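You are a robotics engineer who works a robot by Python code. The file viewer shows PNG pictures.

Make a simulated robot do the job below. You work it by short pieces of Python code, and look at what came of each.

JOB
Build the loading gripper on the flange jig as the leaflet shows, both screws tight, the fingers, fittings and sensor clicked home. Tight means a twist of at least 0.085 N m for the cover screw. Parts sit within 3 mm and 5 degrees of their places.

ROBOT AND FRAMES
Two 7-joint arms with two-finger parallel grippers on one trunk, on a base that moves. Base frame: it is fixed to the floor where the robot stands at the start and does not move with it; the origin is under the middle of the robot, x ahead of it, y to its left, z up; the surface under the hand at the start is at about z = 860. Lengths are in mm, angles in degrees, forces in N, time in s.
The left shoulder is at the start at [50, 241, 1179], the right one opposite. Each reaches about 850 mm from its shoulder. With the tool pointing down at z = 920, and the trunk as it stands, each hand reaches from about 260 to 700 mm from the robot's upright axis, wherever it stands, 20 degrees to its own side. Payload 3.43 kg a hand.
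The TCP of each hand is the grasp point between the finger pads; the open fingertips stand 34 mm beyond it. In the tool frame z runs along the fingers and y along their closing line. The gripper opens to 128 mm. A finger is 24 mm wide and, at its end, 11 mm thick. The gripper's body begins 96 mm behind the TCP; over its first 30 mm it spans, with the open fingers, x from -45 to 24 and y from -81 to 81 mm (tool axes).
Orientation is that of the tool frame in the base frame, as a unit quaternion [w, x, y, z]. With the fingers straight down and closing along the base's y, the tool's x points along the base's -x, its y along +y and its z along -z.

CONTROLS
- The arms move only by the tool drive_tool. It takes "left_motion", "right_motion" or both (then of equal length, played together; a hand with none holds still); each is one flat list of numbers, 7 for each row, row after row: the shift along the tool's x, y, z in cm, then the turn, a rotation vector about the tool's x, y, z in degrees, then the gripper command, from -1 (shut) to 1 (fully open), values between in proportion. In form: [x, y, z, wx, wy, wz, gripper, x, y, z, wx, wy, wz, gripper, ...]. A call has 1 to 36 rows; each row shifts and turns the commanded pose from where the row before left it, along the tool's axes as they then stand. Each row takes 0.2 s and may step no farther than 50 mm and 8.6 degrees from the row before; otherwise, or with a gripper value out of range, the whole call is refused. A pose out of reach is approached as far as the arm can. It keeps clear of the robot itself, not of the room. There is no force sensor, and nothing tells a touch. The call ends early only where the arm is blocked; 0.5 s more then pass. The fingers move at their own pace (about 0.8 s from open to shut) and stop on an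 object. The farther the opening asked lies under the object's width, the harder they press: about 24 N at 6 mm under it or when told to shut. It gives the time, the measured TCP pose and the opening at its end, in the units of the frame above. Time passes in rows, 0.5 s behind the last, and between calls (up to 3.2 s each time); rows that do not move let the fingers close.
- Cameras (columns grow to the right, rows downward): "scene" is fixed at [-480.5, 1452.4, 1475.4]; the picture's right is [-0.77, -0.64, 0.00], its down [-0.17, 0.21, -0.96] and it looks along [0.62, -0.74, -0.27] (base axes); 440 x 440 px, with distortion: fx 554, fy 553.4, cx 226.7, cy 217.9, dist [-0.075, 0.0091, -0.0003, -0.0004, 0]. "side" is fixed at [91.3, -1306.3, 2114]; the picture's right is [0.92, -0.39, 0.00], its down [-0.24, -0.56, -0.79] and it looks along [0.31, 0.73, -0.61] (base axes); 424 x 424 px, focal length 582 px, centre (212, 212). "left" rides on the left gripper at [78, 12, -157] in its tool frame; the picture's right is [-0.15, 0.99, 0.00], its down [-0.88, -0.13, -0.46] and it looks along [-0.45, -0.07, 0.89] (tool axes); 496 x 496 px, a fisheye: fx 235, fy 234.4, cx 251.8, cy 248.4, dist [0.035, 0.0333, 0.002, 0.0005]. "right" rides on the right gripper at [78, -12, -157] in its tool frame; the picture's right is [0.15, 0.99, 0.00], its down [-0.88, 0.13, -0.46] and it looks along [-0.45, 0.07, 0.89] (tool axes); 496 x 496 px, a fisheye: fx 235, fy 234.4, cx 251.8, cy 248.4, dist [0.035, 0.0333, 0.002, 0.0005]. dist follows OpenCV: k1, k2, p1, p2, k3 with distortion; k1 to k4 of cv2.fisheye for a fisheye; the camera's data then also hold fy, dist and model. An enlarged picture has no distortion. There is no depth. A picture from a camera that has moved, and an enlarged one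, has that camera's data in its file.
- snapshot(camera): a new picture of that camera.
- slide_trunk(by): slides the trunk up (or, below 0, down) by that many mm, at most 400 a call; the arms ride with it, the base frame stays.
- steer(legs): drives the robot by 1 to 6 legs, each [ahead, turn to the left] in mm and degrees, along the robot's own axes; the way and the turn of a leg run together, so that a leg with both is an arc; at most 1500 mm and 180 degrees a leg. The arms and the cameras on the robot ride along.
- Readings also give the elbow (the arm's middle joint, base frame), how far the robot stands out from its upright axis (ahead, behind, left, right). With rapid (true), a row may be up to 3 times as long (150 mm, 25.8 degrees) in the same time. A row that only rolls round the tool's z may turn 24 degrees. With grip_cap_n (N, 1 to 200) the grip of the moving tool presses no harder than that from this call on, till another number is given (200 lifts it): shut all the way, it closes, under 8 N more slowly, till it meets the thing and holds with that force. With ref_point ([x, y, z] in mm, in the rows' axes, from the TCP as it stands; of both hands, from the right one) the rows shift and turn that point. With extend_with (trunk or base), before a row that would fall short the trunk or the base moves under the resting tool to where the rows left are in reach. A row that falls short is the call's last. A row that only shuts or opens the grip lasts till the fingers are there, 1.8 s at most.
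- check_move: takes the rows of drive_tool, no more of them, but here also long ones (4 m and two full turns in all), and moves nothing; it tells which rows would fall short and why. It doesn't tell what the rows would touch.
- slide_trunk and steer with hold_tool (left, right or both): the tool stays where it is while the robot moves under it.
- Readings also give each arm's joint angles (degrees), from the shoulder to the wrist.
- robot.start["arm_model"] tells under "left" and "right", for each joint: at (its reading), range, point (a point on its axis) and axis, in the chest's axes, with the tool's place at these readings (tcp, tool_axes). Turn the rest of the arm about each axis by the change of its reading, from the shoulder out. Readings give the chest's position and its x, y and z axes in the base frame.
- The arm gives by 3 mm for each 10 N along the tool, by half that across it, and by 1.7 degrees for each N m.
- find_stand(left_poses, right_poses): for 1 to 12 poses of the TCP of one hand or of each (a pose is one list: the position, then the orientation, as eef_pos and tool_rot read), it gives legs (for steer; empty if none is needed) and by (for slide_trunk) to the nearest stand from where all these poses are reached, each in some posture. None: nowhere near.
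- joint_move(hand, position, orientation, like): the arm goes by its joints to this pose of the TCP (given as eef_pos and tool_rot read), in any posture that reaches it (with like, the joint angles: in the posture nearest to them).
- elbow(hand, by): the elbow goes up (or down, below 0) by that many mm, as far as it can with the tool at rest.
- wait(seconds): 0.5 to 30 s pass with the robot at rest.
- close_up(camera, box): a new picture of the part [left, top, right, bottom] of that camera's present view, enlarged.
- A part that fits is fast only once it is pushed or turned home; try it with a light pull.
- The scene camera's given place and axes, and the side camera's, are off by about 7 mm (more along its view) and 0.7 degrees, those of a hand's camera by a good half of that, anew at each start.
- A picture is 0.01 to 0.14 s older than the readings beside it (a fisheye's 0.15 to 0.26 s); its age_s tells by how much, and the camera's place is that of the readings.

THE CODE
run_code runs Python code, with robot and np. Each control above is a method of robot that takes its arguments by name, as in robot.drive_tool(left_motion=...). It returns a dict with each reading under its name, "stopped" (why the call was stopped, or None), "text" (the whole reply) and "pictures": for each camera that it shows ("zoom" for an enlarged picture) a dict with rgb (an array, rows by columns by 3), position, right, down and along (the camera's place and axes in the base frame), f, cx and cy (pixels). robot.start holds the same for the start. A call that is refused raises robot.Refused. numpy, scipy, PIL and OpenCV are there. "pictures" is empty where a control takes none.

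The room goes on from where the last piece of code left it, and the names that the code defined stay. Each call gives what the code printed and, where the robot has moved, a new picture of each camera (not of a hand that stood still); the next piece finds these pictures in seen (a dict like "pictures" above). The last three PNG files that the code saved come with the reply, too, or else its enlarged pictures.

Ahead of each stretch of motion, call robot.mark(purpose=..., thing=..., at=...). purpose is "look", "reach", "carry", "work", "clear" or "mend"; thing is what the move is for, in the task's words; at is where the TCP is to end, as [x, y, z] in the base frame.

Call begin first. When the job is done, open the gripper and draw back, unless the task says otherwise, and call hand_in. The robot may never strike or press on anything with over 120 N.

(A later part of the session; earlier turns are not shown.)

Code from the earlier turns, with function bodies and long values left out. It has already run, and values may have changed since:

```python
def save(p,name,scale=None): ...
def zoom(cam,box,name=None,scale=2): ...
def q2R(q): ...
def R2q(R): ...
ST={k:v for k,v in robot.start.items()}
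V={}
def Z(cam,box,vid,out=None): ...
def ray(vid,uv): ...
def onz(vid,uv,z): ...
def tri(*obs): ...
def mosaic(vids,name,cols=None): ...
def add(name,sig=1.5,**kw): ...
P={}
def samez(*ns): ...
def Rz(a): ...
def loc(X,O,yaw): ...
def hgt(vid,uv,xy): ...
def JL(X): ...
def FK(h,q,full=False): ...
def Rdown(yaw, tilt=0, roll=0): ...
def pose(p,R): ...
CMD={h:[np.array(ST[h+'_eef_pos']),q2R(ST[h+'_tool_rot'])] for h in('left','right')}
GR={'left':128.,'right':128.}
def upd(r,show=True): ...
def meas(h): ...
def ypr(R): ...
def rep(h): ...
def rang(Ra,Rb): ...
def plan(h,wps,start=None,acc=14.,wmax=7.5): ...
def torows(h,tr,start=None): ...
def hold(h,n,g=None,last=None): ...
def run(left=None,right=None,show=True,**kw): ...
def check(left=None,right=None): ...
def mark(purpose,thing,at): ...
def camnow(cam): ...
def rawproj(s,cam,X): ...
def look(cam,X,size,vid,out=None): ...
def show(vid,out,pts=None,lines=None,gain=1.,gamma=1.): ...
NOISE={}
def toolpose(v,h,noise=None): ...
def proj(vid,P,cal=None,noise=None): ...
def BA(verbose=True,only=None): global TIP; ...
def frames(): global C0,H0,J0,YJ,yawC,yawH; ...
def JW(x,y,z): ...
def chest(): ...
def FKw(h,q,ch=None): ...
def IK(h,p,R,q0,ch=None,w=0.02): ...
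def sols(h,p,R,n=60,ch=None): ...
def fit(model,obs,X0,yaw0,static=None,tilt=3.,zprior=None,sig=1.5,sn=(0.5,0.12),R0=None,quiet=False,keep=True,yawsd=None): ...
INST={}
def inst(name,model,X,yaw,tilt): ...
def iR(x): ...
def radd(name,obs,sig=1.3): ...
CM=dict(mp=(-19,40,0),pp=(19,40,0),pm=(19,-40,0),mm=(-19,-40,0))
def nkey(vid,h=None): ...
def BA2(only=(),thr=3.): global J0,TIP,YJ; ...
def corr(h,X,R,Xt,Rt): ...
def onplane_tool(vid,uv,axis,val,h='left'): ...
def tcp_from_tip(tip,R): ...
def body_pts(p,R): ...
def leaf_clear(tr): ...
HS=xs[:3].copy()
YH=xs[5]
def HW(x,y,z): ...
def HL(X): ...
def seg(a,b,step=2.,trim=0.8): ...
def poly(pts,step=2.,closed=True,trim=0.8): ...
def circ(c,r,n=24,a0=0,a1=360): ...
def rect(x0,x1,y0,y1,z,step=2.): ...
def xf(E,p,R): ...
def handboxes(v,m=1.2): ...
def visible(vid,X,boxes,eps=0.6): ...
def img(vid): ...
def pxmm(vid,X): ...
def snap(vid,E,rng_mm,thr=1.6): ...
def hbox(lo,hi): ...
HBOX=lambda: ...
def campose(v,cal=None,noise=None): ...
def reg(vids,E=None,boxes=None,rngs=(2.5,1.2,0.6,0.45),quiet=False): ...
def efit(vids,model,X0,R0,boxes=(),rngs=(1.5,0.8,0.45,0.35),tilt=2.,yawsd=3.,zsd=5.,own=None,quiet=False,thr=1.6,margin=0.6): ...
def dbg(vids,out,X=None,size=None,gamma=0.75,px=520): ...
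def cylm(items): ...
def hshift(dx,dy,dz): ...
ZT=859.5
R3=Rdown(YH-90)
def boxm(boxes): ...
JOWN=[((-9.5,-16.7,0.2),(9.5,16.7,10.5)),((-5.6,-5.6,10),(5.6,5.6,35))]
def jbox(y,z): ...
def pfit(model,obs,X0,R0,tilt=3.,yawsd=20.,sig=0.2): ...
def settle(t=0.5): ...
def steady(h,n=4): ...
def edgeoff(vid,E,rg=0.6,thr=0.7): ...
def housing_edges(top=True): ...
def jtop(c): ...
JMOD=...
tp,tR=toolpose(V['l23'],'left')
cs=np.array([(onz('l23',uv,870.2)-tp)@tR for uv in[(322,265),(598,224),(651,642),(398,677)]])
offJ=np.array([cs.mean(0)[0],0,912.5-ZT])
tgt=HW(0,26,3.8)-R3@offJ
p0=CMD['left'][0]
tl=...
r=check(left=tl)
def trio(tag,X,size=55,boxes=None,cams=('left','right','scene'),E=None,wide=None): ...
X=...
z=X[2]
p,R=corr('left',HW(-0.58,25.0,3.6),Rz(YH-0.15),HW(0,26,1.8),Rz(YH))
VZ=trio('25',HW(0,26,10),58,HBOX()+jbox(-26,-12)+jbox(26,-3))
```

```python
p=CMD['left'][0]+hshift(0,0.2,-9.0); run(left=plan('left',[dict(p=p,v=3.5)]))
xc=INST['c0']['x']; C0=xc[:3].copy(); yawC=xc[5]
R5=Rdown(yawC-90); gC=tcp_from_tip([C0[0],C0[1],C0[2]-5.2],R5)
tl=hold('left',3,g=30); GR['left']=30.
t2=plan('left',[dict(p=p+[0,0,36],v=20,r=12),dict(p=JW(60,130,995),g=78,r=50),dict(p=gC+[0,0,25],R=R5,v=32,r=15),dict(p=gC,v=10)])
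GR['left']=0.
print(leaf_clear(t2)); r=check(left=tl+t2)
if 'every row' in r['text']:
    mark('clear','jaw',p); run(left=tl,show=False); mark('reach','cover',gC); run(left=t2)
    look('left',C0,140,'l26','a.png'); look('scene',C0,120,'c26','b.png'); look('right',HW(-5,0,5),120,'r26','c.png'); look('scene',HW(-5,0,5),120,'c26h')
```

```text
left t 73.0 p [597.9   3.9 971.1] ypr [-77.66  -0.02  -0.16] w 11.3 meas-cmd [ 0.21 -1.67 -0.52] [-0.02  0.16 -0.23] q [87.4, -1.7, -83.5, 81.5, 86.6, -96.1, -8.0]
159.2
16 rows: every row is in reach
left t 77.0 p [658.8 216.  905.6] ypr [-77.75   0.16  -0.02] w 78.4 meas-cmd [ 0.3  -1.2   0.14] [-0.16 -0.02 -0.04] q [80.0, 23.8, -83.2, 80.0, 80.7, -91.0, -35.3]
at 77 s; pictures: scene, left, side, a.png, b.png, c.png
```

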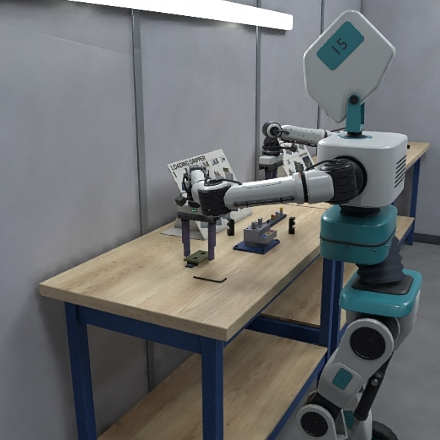

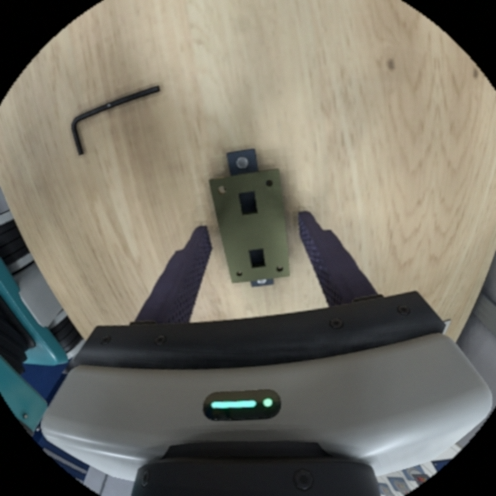

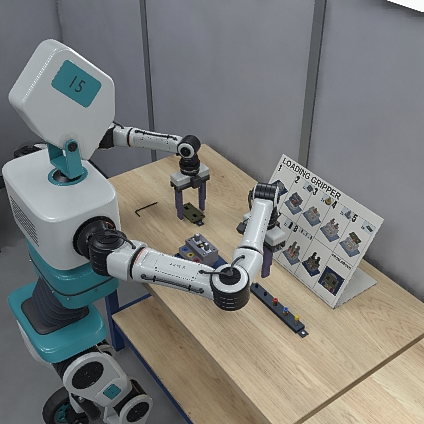

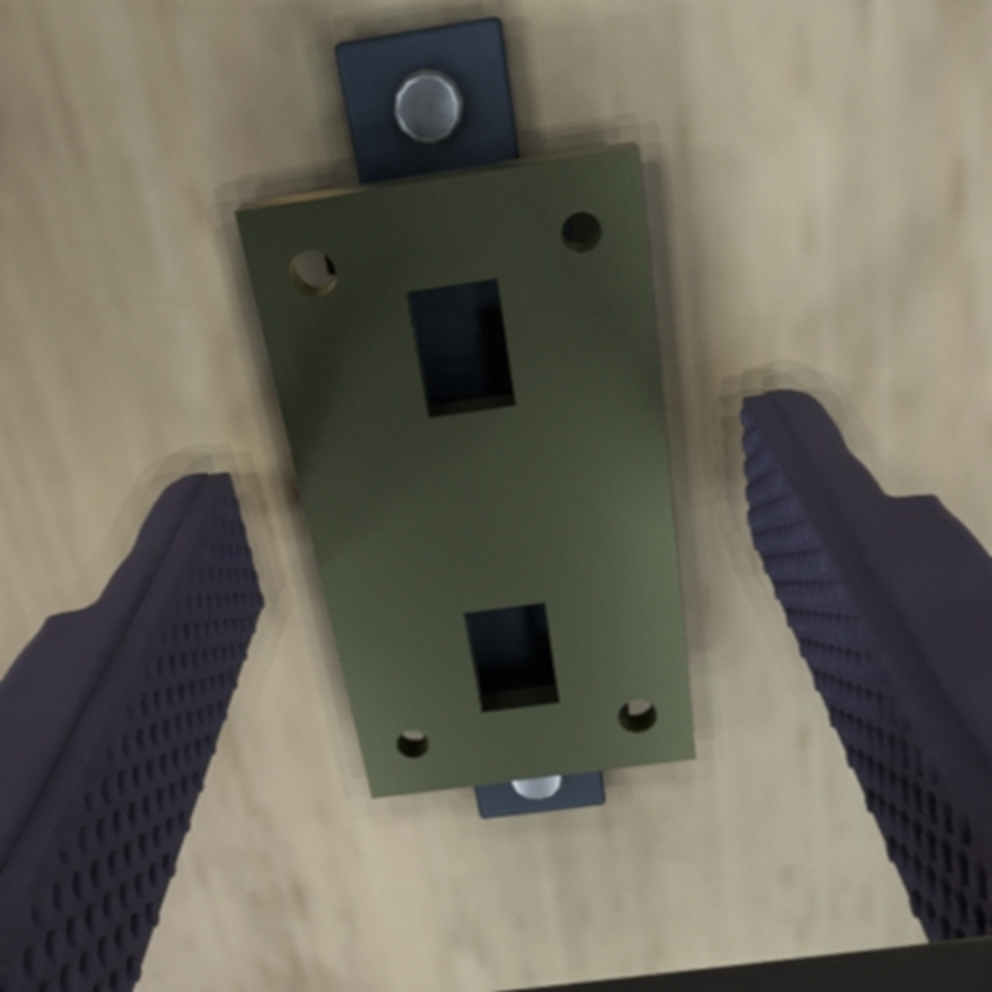

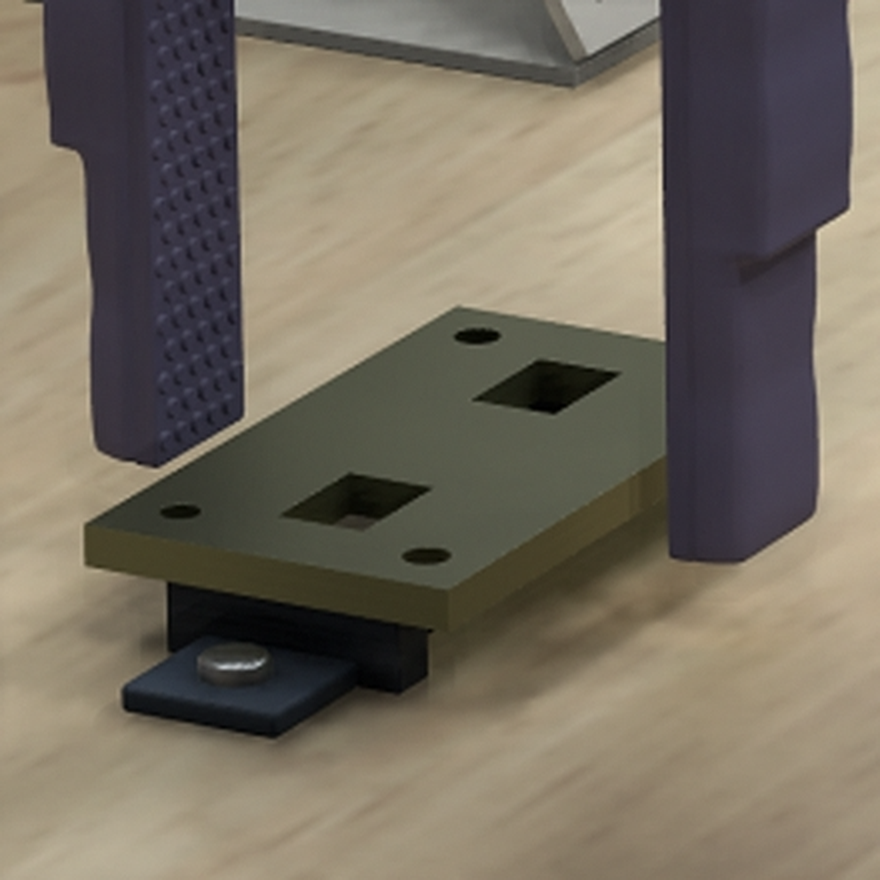

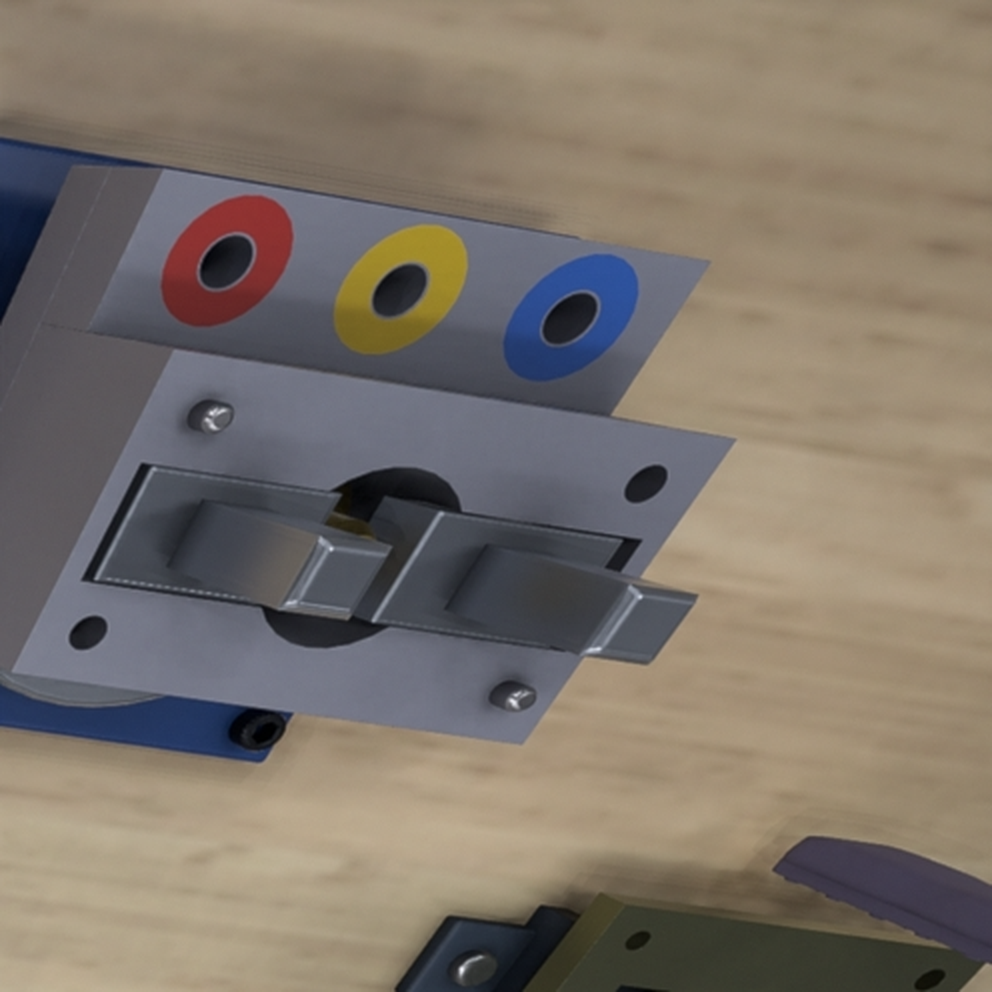

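```python
CM2=dict(CM,w1=(-6.2,35.4,0),w2=(6.2,35.4,0),k1=(-28,50,0),k2=(28,50,0),k3=(28,-50,0),k4=(-28,-50,0))
Xc,Rc=pfit(CM2,dict(l26=dict(mp=(313.5,272.5),pp=(581.5,231.5),pm=(637.5,715.5),mm=(413,743),k1=(236,212),k3=(695,758),k4=(371,797))),C0,Rz(yawC),tilt=0.2)
tp,tR=toolpose(V['l26'],'left'); offC=(Xc-tp)@tR; print('cover top in tool',offC)
for uv in[(407,292),(497,279),(515,405),(428,418),(464,612),(545,603),(559,702),(482,712),(290,273),(337,271),(561,233),(602,230)]: print(((onz('l26',uv,Xc[2])-Xc)@Rc)[:2],end=' ')
p,d=ray('c26',(158,467)); print('\ntip z by scene',hgt('c26',(158,467),tp+tR@[11.5,40,34]),hgt('c26',(670,558),tp+tR@[11.5,-40,34]))
reg('r26',boxes=HBOX()+jbox(-26,-12)+jbox(26,-12)); NOISE[nkey('c26h')]=np.array([-0.16,0.05,0.07,0,0,0]); show('c26h','a.png')
print([HL(onz('r26',uv,HS[2]+24.1)) for uv in[(342,577),(643,626)]])
```

```text
pfit [657.99 217.22 876.67] H frame [105.   220.3  -53.75] dyaw,pitch,roll [-0.29 -0.01 -0.05] res mm [0.07, 0.09, 0.05, 0.11, -0.09, -0.06, -0.05, -0.01, -0.15, -0.17, 0.06, -0.02, 0.09, 0.03]
cover top in tool [ 1.44 -0.52 28.93]
[-6.48 35.42] [ 6.41 35.35] [ 6.36 16.56] [-6.71 16.47] [ -6.51 -16.54] [  6.53 -16.84] [  6.46 -35.57] [ -6.49 -35.63] [-22.34  40.52] [-15.72  39.81] [16.13 40.33] [21.8  39.89] 
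tip z by scene [695.87 236.02 869.96] [617.82 219.13 869.99]
reg ['r26'] [ 0.16 -0.33  1.   -0.04  0.05 -0.01] n 401 med mm 0.099
[array([ -0.62, -26.58,  24.1 ]), array([ 0.01, 25.18, 24.1 ])]
at 77 s; pictures: a.png
```

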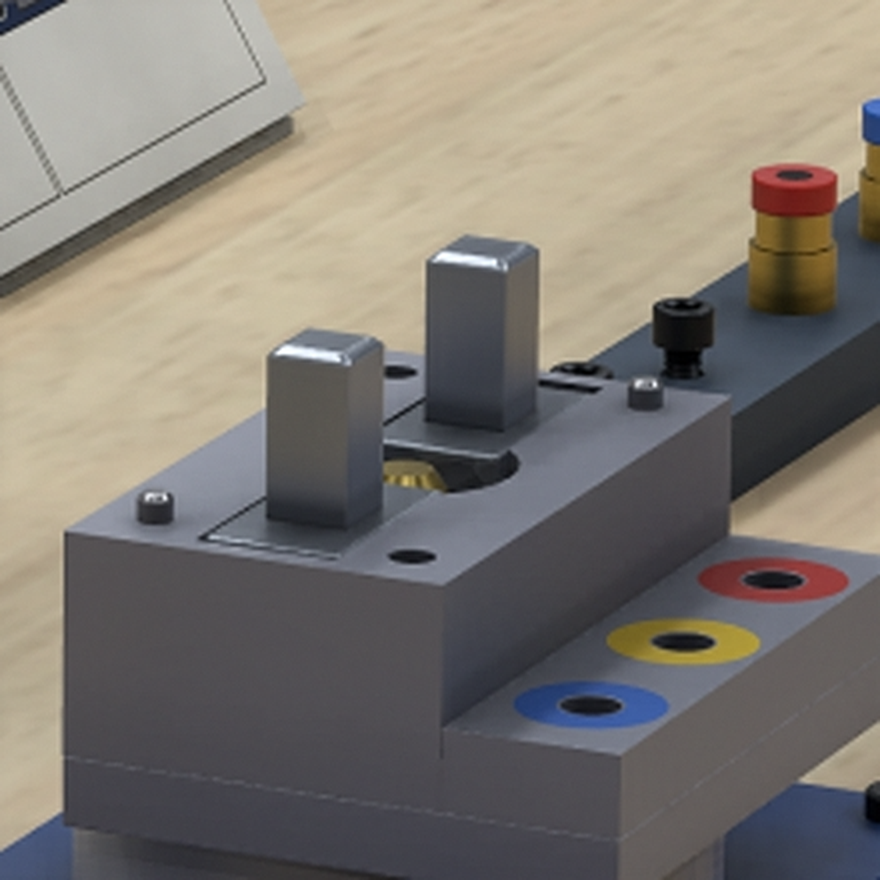

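```python
mark('reach','cover',CMD['left'][0]); run(left=hold('left',1,g=0))
offC=np.array([1.44,0,28.5]); tgt=HW(0,0,34)-R3@offC; p0=CMD['left'][0]
tl=plan('left',[dict(p=p0+[0,0,10],v=7,r=4),dict(p=p0+[-5,-15,85],v=26,r=35),dict(p=tgt+[5,25,16],R=R3,v=30,r=20),dict(p=tgt+[0,0,7],v=18,r=5),dict(p=tgt,v=4)],acc=8)
r=check(left=tl)
CFIX=np.array([-0.16,0.05,0.07,0,0,0])
def trio(tag,X,size=55,boxes=None,cams=('left','right','scene'),E=None,wide=None):
    out=[]
    for c in cams:
        k=dict(left='l',right='r',scene='c',side='s')[c]
        look(c,HW(-8,0,0),wide or 125,k+tag)
        if c=='scene': NOISE[nkey(k+tag)]=CFIX.copy()
        else: reg(k+tag,E=E,boxes=boxes,quiet=False)
        look(c,X,size,k+tag+'z'); out.append(k+tag+'z')
    return out
if 'every row' in r['text'] and 52<ST['left_grip_width']<58:
    mark('carry','cover',tgt); run(left=tl); steady('left')
    VZ=trio('27',HW(-5,0,25),135,HBOX()+jbox(-26,-12)+jbox(26,-12)+[hbox((-29,-51,27),(29,51,35))],wide=160)
    for v,n in zip(VZ,'abc'): show(v,n+'.png')
```

```text
left t 78.2 p [658.7 216.  905.5] ypr [-77.75   0.16  -0.02] w 54.9 meas-cmd [ 0.2  -1.2   0.04] [-0.16 -0.02 -0.04] q [80.0, 23.8, -83.2, 79.9, 80.7, -91.0, -35.3]
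17 rows: every row is in reach
left t 82.0 p [603.8 -23.8 992.2] ypr [-77.75   0.16  -0.02] w 54.9 meas-cmd [ 0.65 -1.88 -0.72] [-0.16 -0.02 -0.17] q [88.5, -7.5, -79.3, 75.2, 85.8, -99.9, -8.7]
steady after 1 [ 603.7  -23.7  992.4  173.9  -10.4 1182.3 -350.    51. ]
reg ['l27'] [-0.43 -0.66 -0.2  -0.08 -0.06 -0.17] n 127 med mm 0.065
reg ['r27'] [-0.05 -0.65  1.15 -0.02  0.03 -0.07] n 264 med mm 0.147
at 83 s; pictures: scene, left, side, a.png, b.png, c.png
```

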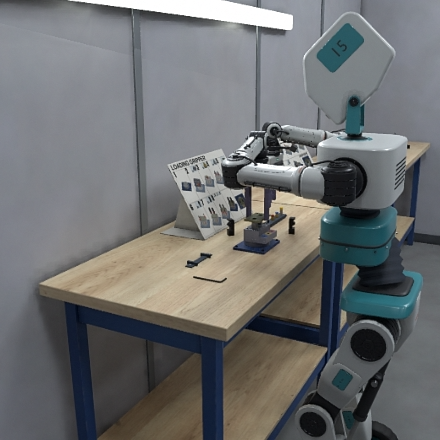

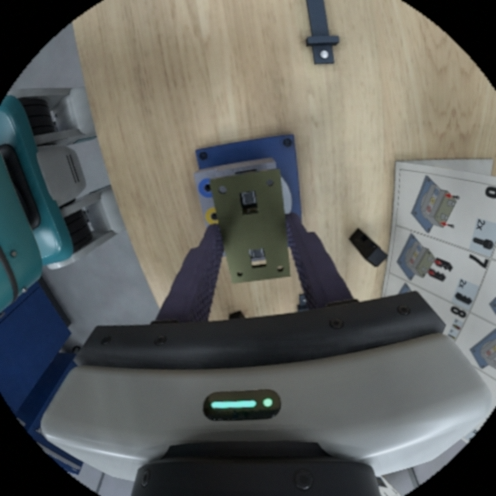

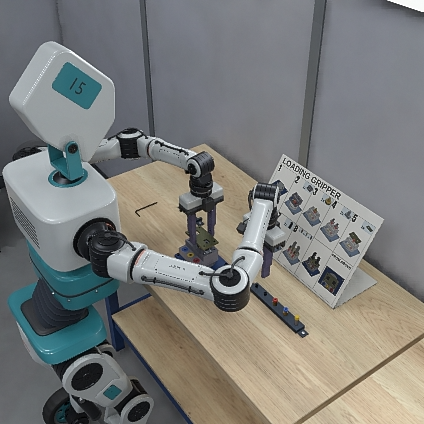

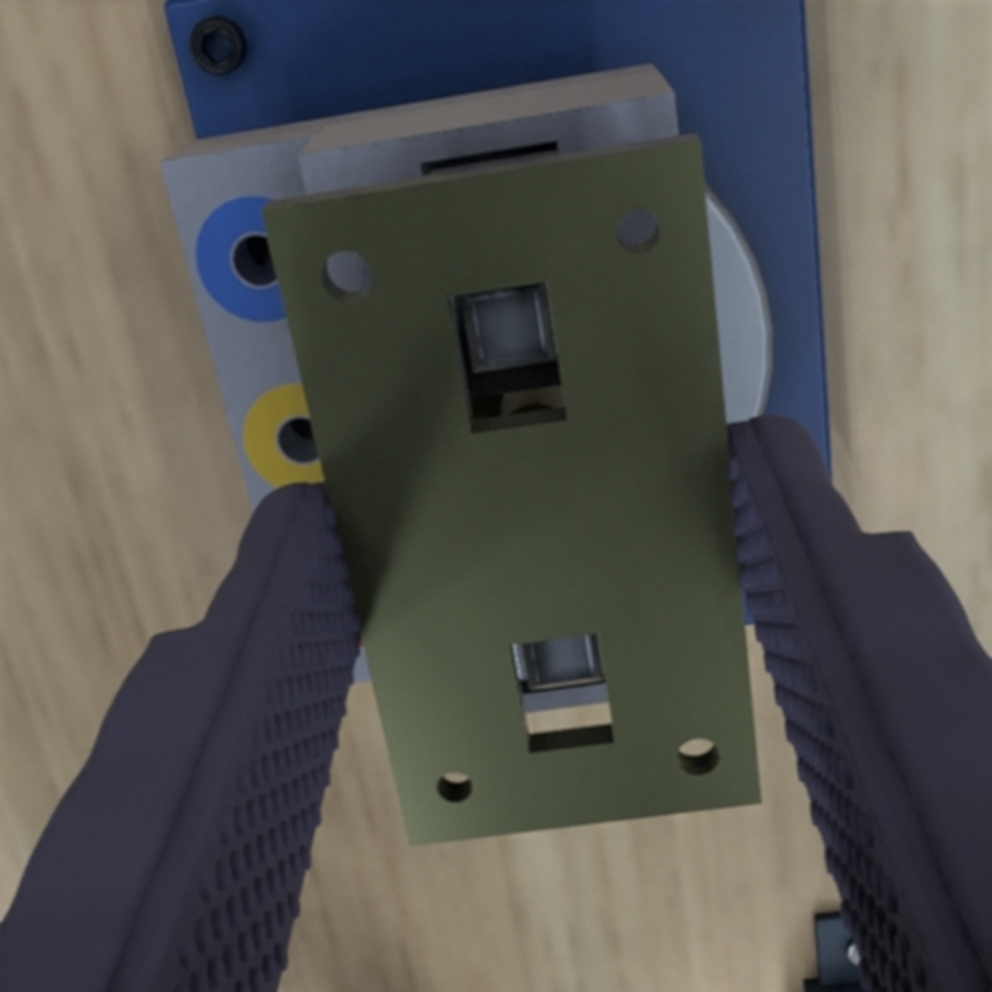

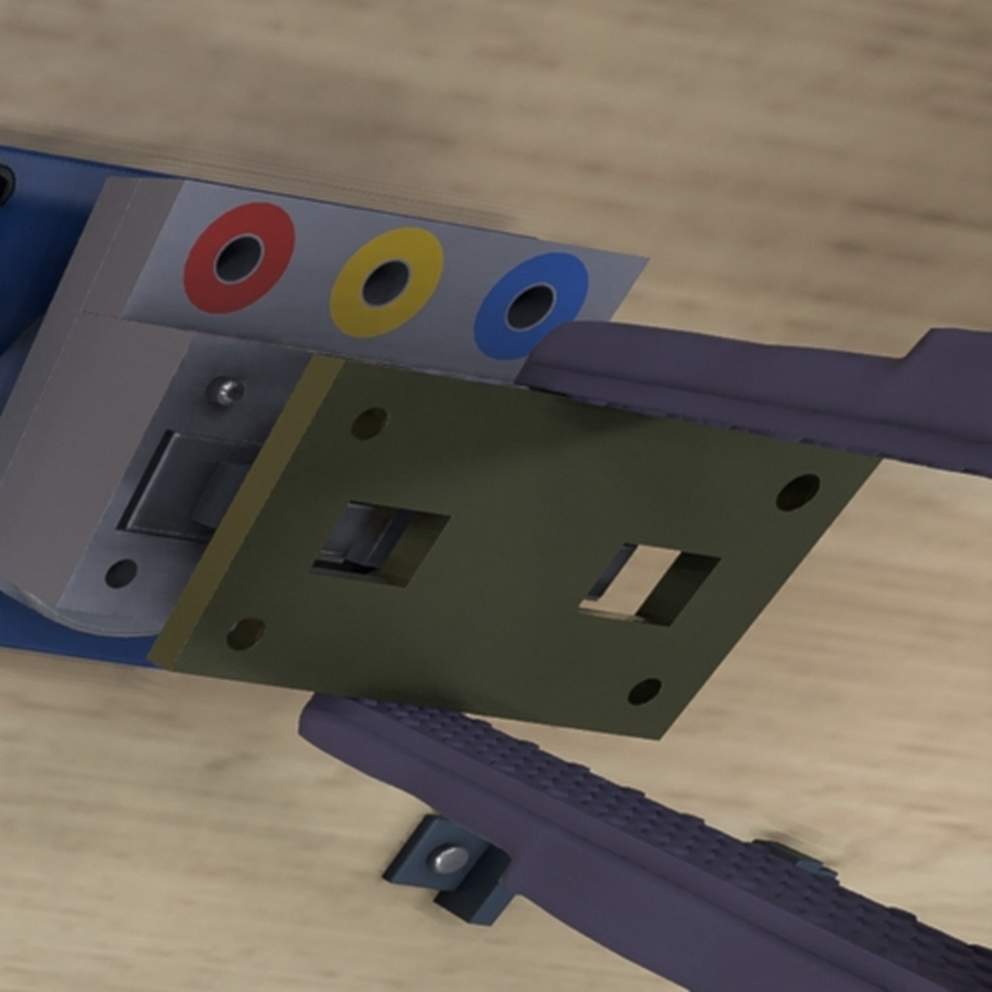

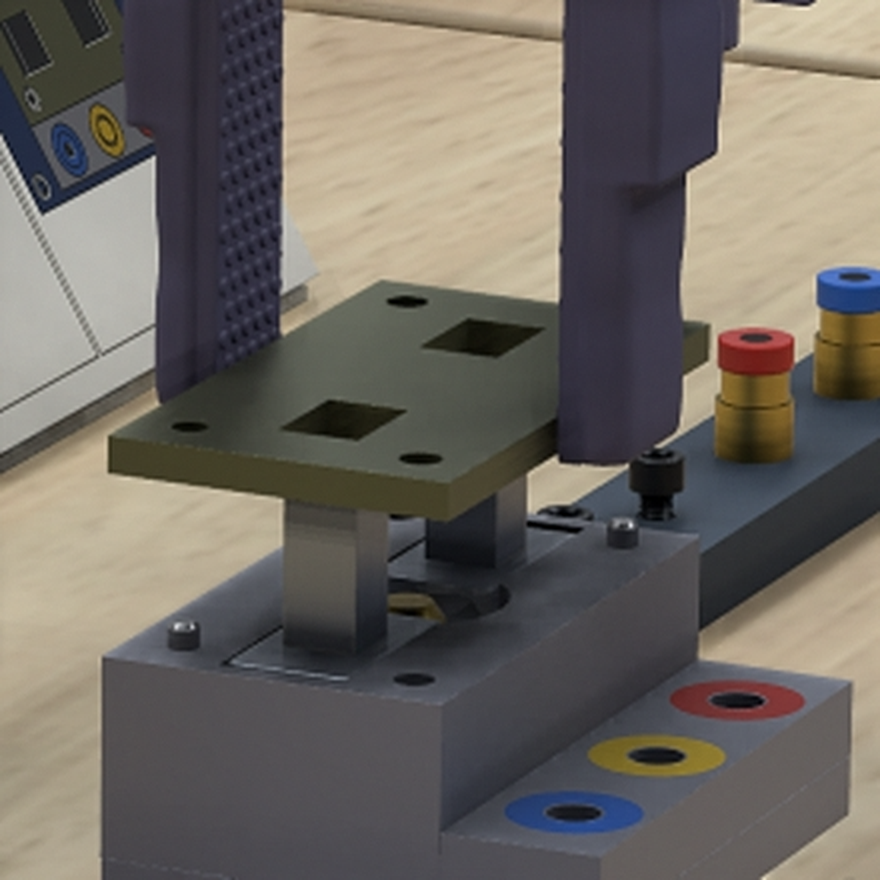

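```python
def cover_edges(c=None):
    E=[rect(-28,28,-50,50,0,2.5),rect(-6.5,6.5,16.5,35.5,0,1.5),rect(-6.5,6.5,-35.5,-16.5,0,1.5),circ((-19,40,0),3.3,12),circ((19,-40,0),3.3,12),circ((19,40,0),2.8,12),circ((-19,-40,0),2.8,12),rect(-28,28,-50,50,-6,2.5)]
    return np.vstack(E+[seg((x,y,-6),(x,y,0),1.5) for x in(-28,28) for y in(-50,50)])
COWN=[((-27.8,-49.8,-5.8),(27.8,49.8,-0.2))]
X,R=pfit(CM2,dict(l27z=dict(mp=(347,276),pp=(637,232),pm=(698.5,756),mm=(454.5,787),k3=(761,802),k4=(410,845)),r27z=dict(mm=(369,424),pm=(245,634),pp=(645,691),mp=(798,492),k2=(661,740)),c27z=dict(pp=(189,427),mp=(421,458),pm=(407,301),k2=(109,437),k1=(446,482))),HW(0,0,34),Rz(YH))
Xc,Rc=efit(VZ,cover_edges,X,R,own=COWN,rngs=(0.6,0.4,0.35),thr=0.8)
dbg(VZ,'a.png')
```

```text
pfit [603.04 -22.21 964.42] H frame [-0.16 -1.7  34.  ] dyaw,pitch,roll [-0.23 -0.1   0.07] res mm [-0.02, 0.23, 0.1, 0.05, -0.03, -0.05, 0.1, -0.09, 0.11, -0.02, 0.11, 0.01, 0.1, 0.13, 0.21, -0.04, 0.01, 0.09, 0.16, 0.18, -0.21, 0.15, 0.28, 0.05, 0.13, 0.17, 0.27, 0.26, -0.13, -0.15, 0.58, 0.2]
efit [603.08 -22.27 964.49] H frame [-0.14 -1.77 34.07] dyaw,pitch,roll [-0.28 -0.12 -0.02] sd [0.02 0.02 0.02 0.03 0.06 0.03] n [262, 259, 253] med 0.101
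at 83 s; pictures: a.png
```

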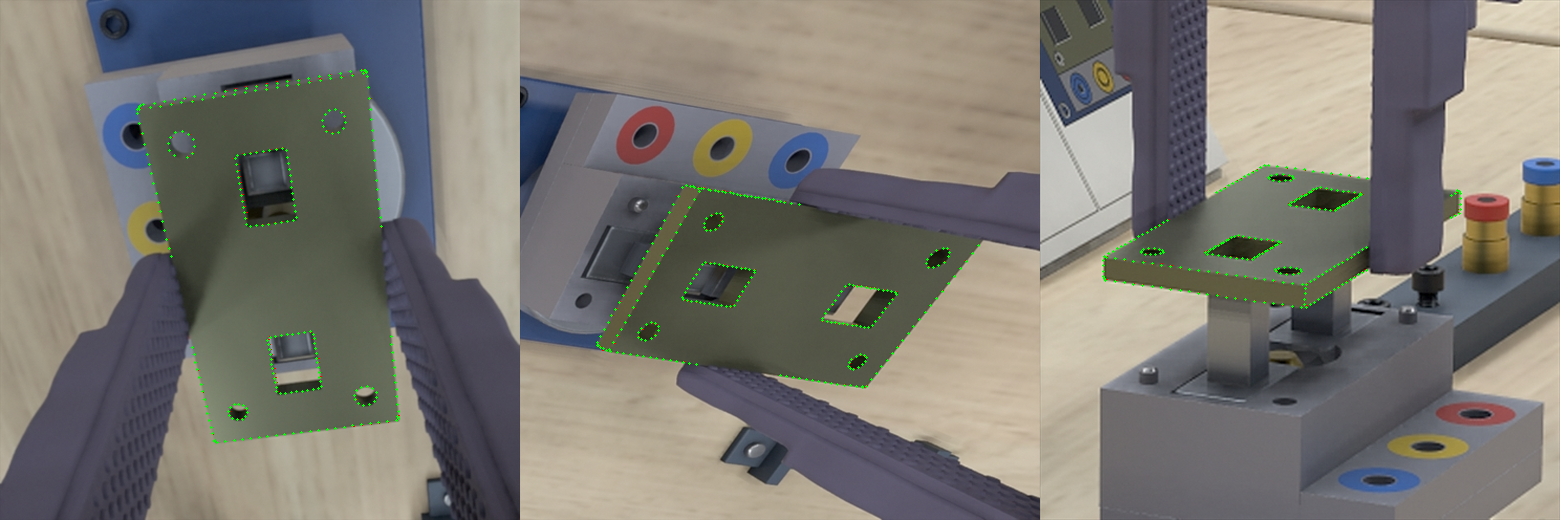

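```python
p,R=corr('left',Xc,Rc,HW(0,0,32),Rz(YH))
run(left=plan('left',[dict(p=p,R=R,v=2,r=0),dict(p=p+[0,0,-5],v=2,r=0),dict(p=p+[0,0,-20.3],v=4)])); steady('left')
VZ=trio('28',HW(-5,0,10),135,HBOX()+jbox(-26,-12)+jbox(26,-12)+[hbox((-29,-51,5),(29,51,13))],wide=160)
PB=lambda:[hbox((-6.5,y-6.5,0),(6.5,y+6.5,24.5)) for y in(-26,26)]
Xc,Rc=efit(VZ,cover_edges,HW(0,0,11.8),Rz(YH),own=COWN,boxes=PB(),rngs=(1.5,0.9,0.6,0.4,0.35),thr=0.8)
dbg(VZ,'a.png')
```

```text
left t 84.4 p [603.9 -21.7 969.5] ypr [-77.25   0.07  -0.09] w 54.9 meas-cmd [ 0.94 -1.54 -1.05] [-0.08 -0.05  0.06] q [86.4, -6.6, -81.8, 76.1, 84.6, -97.3, -8.2]
steady after 2 [ 604.   -21.7  970.   174.6  -10.8 1185.1 -356.    45. ]
reg ['l28'] [-0.32  0.49  1.07 -0.04 -0.03 -0.18] n 114 med mm 0.09
reg ['r28'] [-0.02 -0.69  0.59  0.06  0.09 -0.07] n 214 med mm 0.121
efit [603.27 -19.93 941.84] H frame [ 0.55  0.48 11.42] dyaw,pitch,roll [ 0.23 -0.15  0.04] sd [0.02 0.02 0.02 0.03 0.06 0.03] n [229, 211, 201] med 0.107
at 85 s; pictures: scene, left, side, a.png
```

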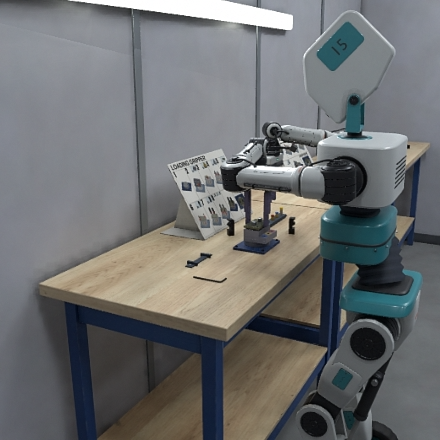

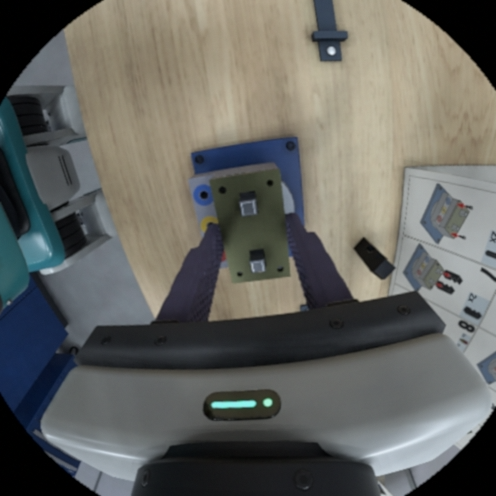

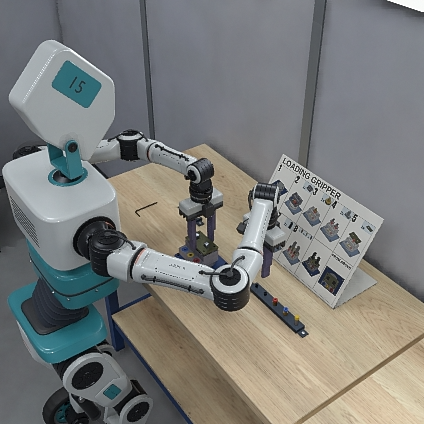

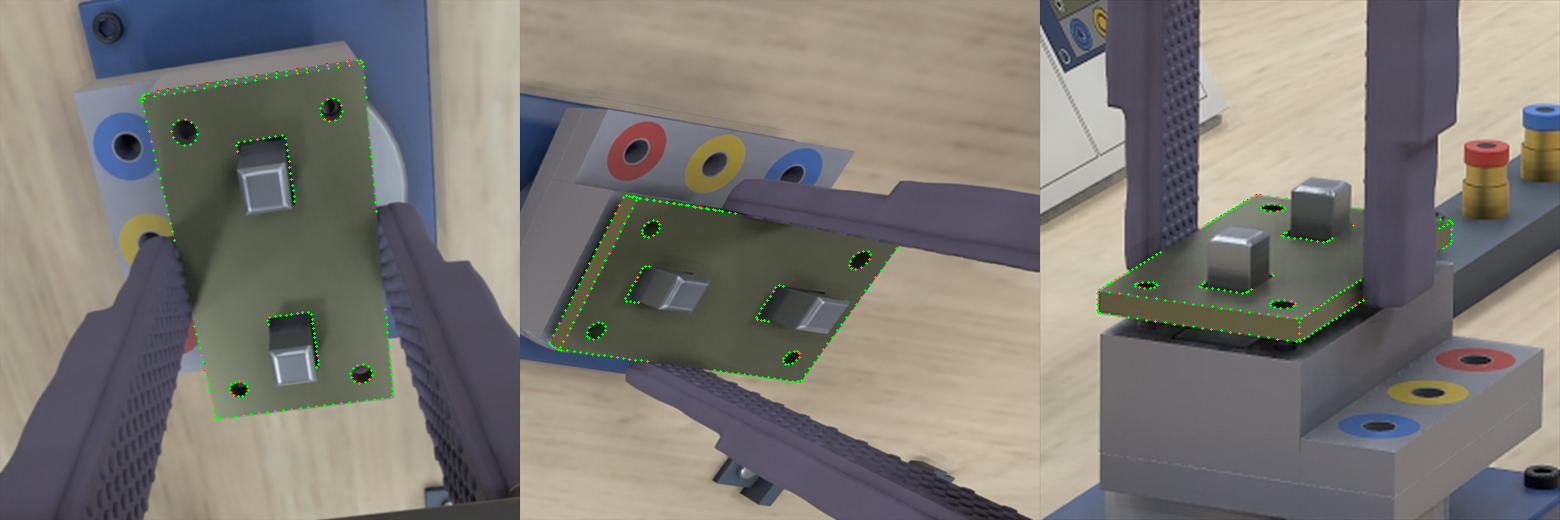

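```python
p,R=corr('left',Xc,Rc,HW(0.05,0.05,10.6),Rz(YH+0.05))
run(left=plan('left',[dict(p=p,R=R,v=1,r=0),dict(p=p+[0,0,-5.2],v=1.6)]))
VZ=trio('29',HW(-5,0,6),135,HBOX()+PB()+[hbox((-29,-51,0),(29,51,8))],wide=160)
Xc,Rc=efit(VZ,cover_edges,HW(0,0,6.3),Rz(YH),own=COWN,boxes=PB(),rngs=(1.5,0.9,0.6,0.4,0.35),thr=0.8)
dbg(VZ,'a.png')
```

```text
left t 86.6 p [602.1 -23.1 966. ] ypr [-77.5    0.25   0.05] w 54.9 meas-cmd [-0.53 -2.45  1.46] [-0.15 -0.37 -0.01] q [86.0, -6.7, -82.1, 76.2, 84.2, -97.0, -8.5]
reg ['l29'] [-1.55 -0.33 -0.15 -0.16 -0.04 -0.02] n 120 med mm 0.101
reg ['r29'] [ 0.07 -0.49  1.05 -0.03 -0.   -0.03] n 176 med mm 0.119
efit [602.59 -20.66 937.87] H frame [-0.27 -0.09  7.45] dyaw,pitch,roll [-0.23 -0.19 -0.  ] sd [0.02 0.02 0.02 0.03 0.06 0.03] n [212, 270, 202] med 0.116
at 87 s; pictures: scene, left, side, a.png
```

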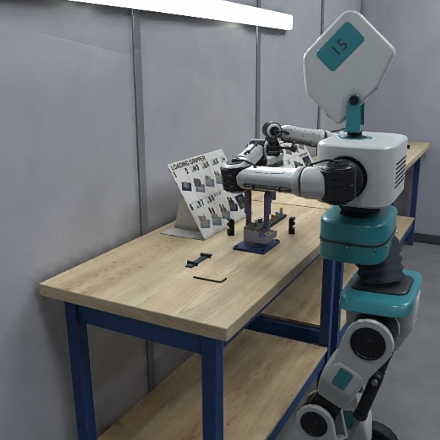

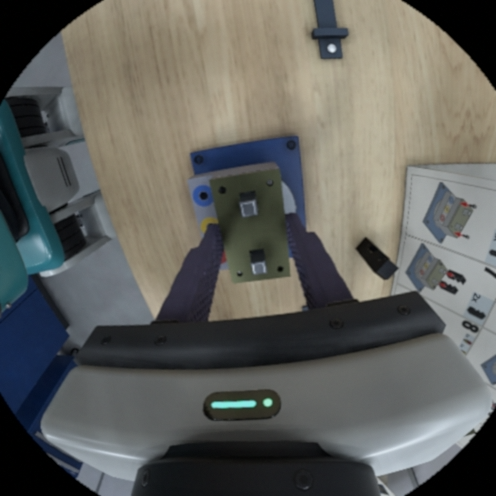

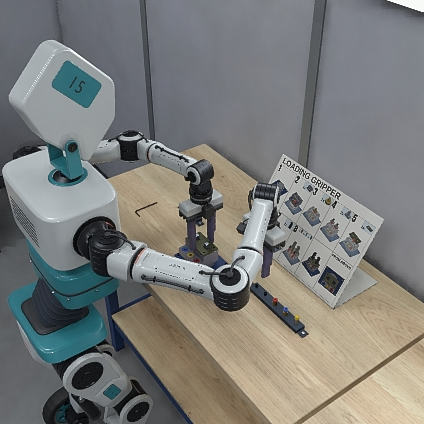

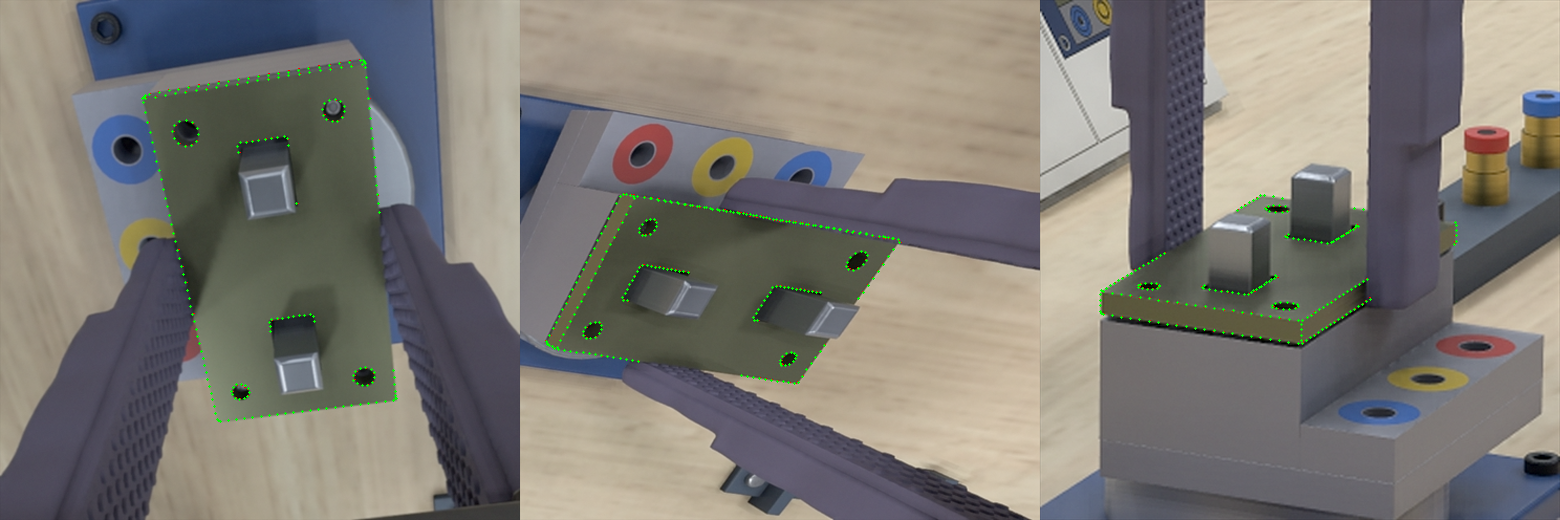

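```python
mark('clear','cover',CMD['left'][0]); run(left=hold('left',1,g=72))
VZ=trio('30',HW(-5,0,6),135,HBOX()+PB()+[hbox((-29,-51,0),(29,51,8))],wide=160)
Xc,Rc=efit(VZ,cover_edges,HW(0,0,6.1),Rz(YH),own=COWN,boxes=PB(),rngs=(1.2,0.8,0.6,0.4,0.35),thr=0.8)
dbg(VZ,'a.png'); show('l23k','b.png',gamma=0.6)
look('right',(P['sc1']+P['sc2'])/2,75,'r30s'); show('r30s','c.png',gamma=0.6)
```

```text
left t 87.4 p [601.4 -22.4 964.2] ypr [-77.5    0.25   0.05] w 72.0 meas-cmd [-1.23 -1.75 -0.34] [-0.15 -0.37 -0.01] q [85.8, -6.7, -82.3, 76.3, 84.1, -96.8, -8.5]
reg ['l30'] [-0.15 -0.85 -0.84 -0.04 -0.02 -0.05] n 135 med mm 0.081
reg ['r30'] [ 0.09 -0.41 -0.9   0.24  0.02 -0.09] n 168 med mm 0.132
efit [602.74 -20.76 936.41] H frame [-0.15 -0.22  5.99] dyaw,pitch,roll [-0.1   0.19  0.08] sd [0.02 0.03 0.02 0.03 0.07 0.03] n [231, 286, 223] med 0.134
at 87 s; pictures: scene, left, side, a.png, b.png, c.png
```

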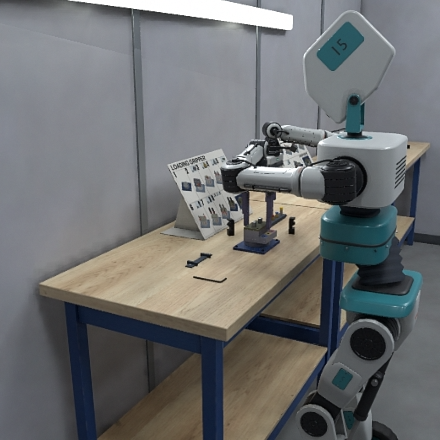

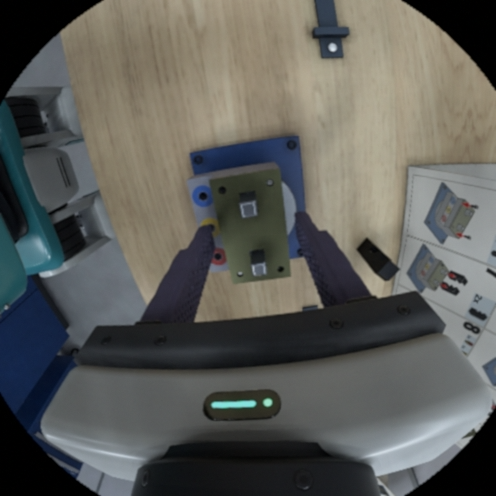

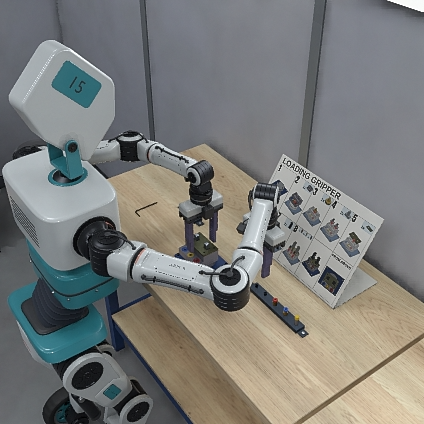

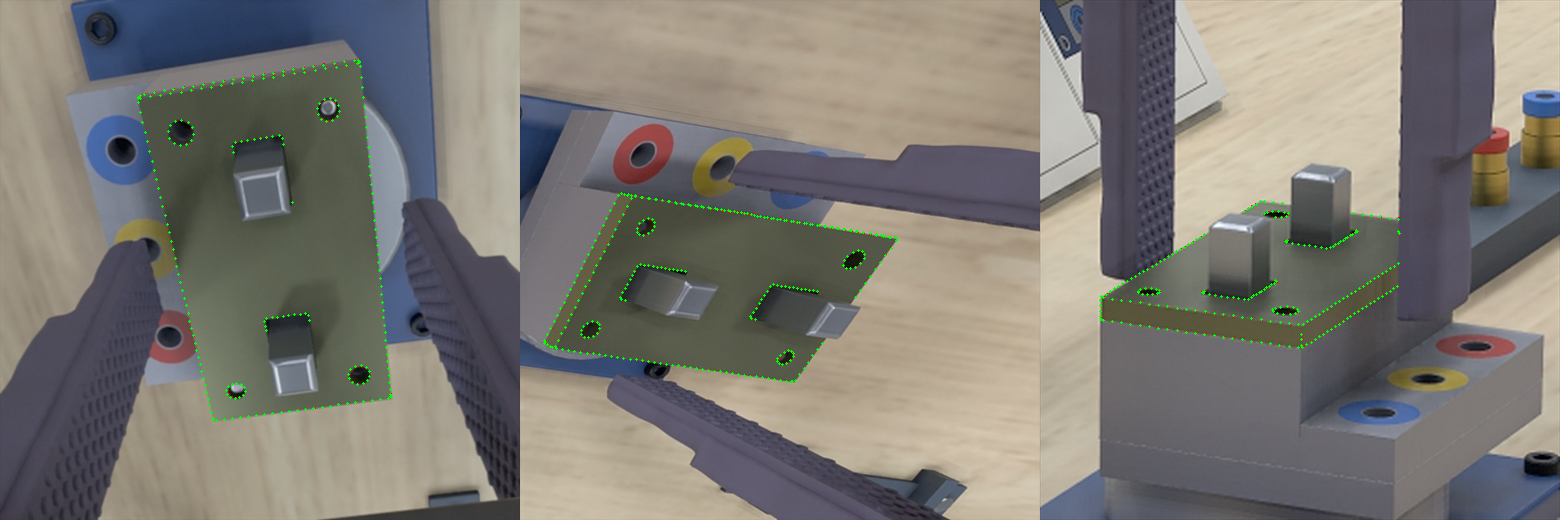

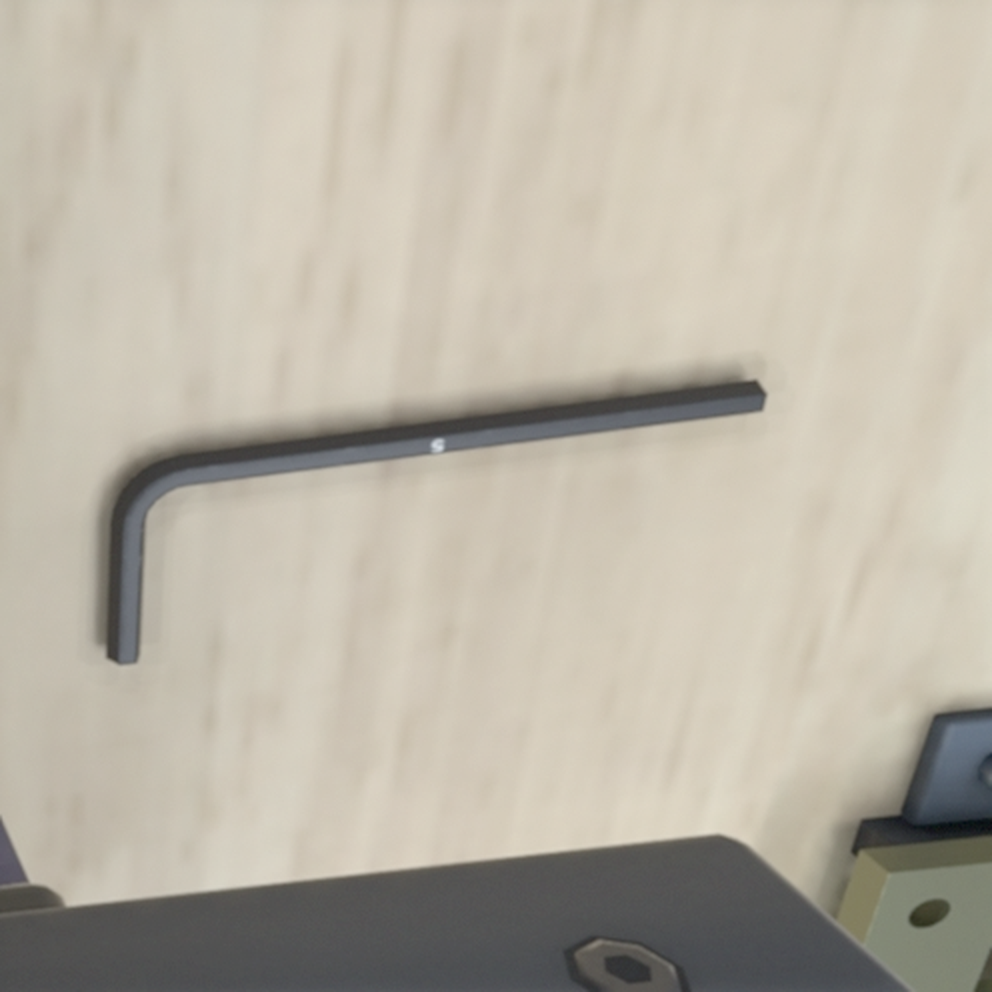

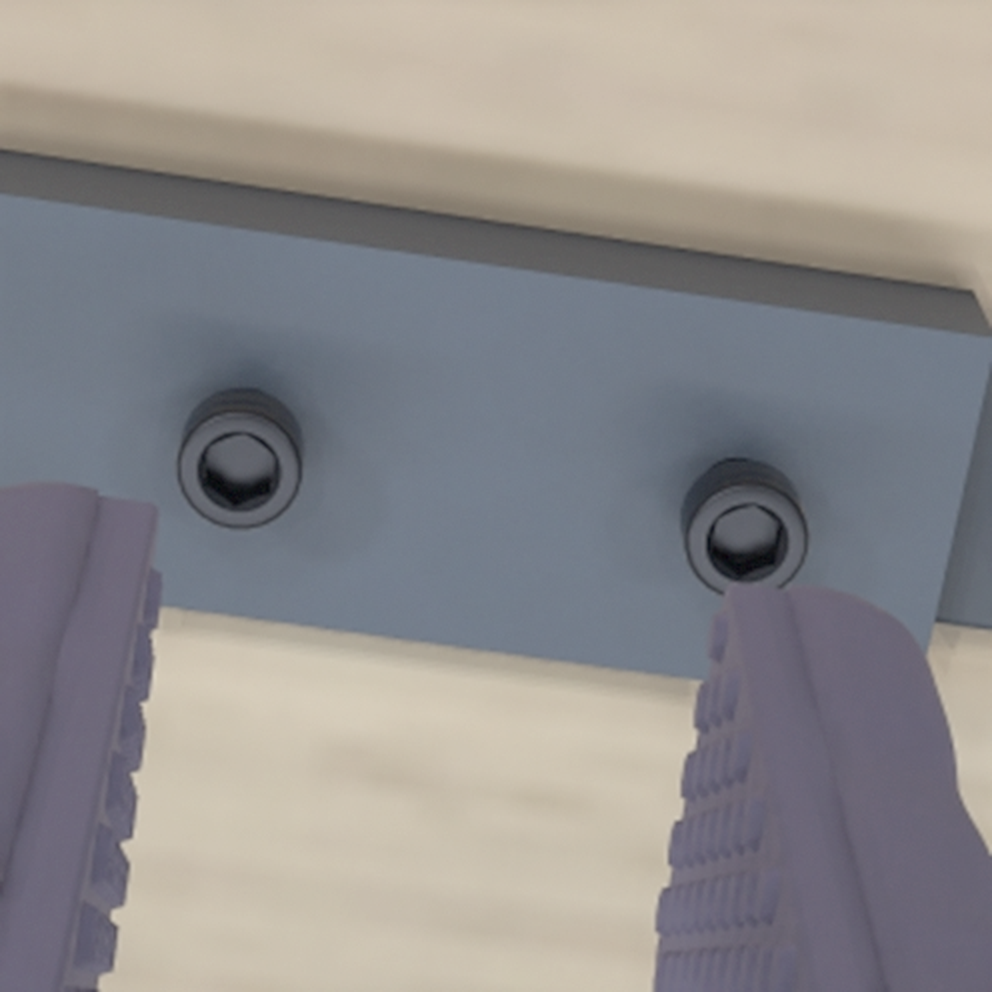

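```python
print(onz('r30s',(746,541),P['sc1'][2]),P['sc1'],onz('r30s',(240,470),P['sc2'][2]),P['sc2'])
p0=CMD['left'][0]; parkL=JW(25,235,1000)
tl=plan('left',[dict(p=p0+[0,0,38],v=22,r=15),dict(p=parkL,R=Rdown(YH),g=26,v=34)])
RS=Rdown(YH-12); s1=P['sc1']; hov=tcp_from_tip(s1+[0,0,3],RS)
trr=plan('right',[dict(p=hov+[0,0,30],R=RS,g=24,v=22,r=20),dict(p=hov,v=10)]); trr=hold('right',7)+trr
r=check(left=tl,right=trr)
if 'every row' in r['text']:
    mark('reach','cover screw',hov); run(left=tl,right=trr); steady('right')
    look('right',s1,60,'r31'); show('r31','a.png',[s1],gamma=0.6); look('side',s1,60,'s31','b.png'); look('scene',s1,60,'c31','c.png')
```

```text
[ 703.61 -205.15  882.53] [ 704.25 -204.62  882.53] [ 711.92 -244.05  882.53] [ 712.72 -243.94  882.53]
18 rows: every row is in reach
left t 91.6 p [577.9 214.1 999.2] ypr [12.52 -0.    0.  ] w 26.2 meas-cmd [ 1.08 -0.46 -0.8 ] [-0.   0.   0.1] q [87.1, 33.0, -75.9, 102.3, 90.3, -102.7, 68.4]
right t 91.6 p [ 705.  -203.   920.2] ypr [ 0.46 -0.23  0.  ] w 23.8 meas-cmd [0.75 1.62 0.67] [-0.    0.23  0.04] q [79.6, 56.8, -80.0, 98.3, -95.3, 92.1, -126.4]
steady after 1 [ 705.  -203.   920.3  174.7  -11.8 1177.7 -350.    51. ]
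at 92 s; pictures: scene, right, left, side, a.png, b.png, c.png
```

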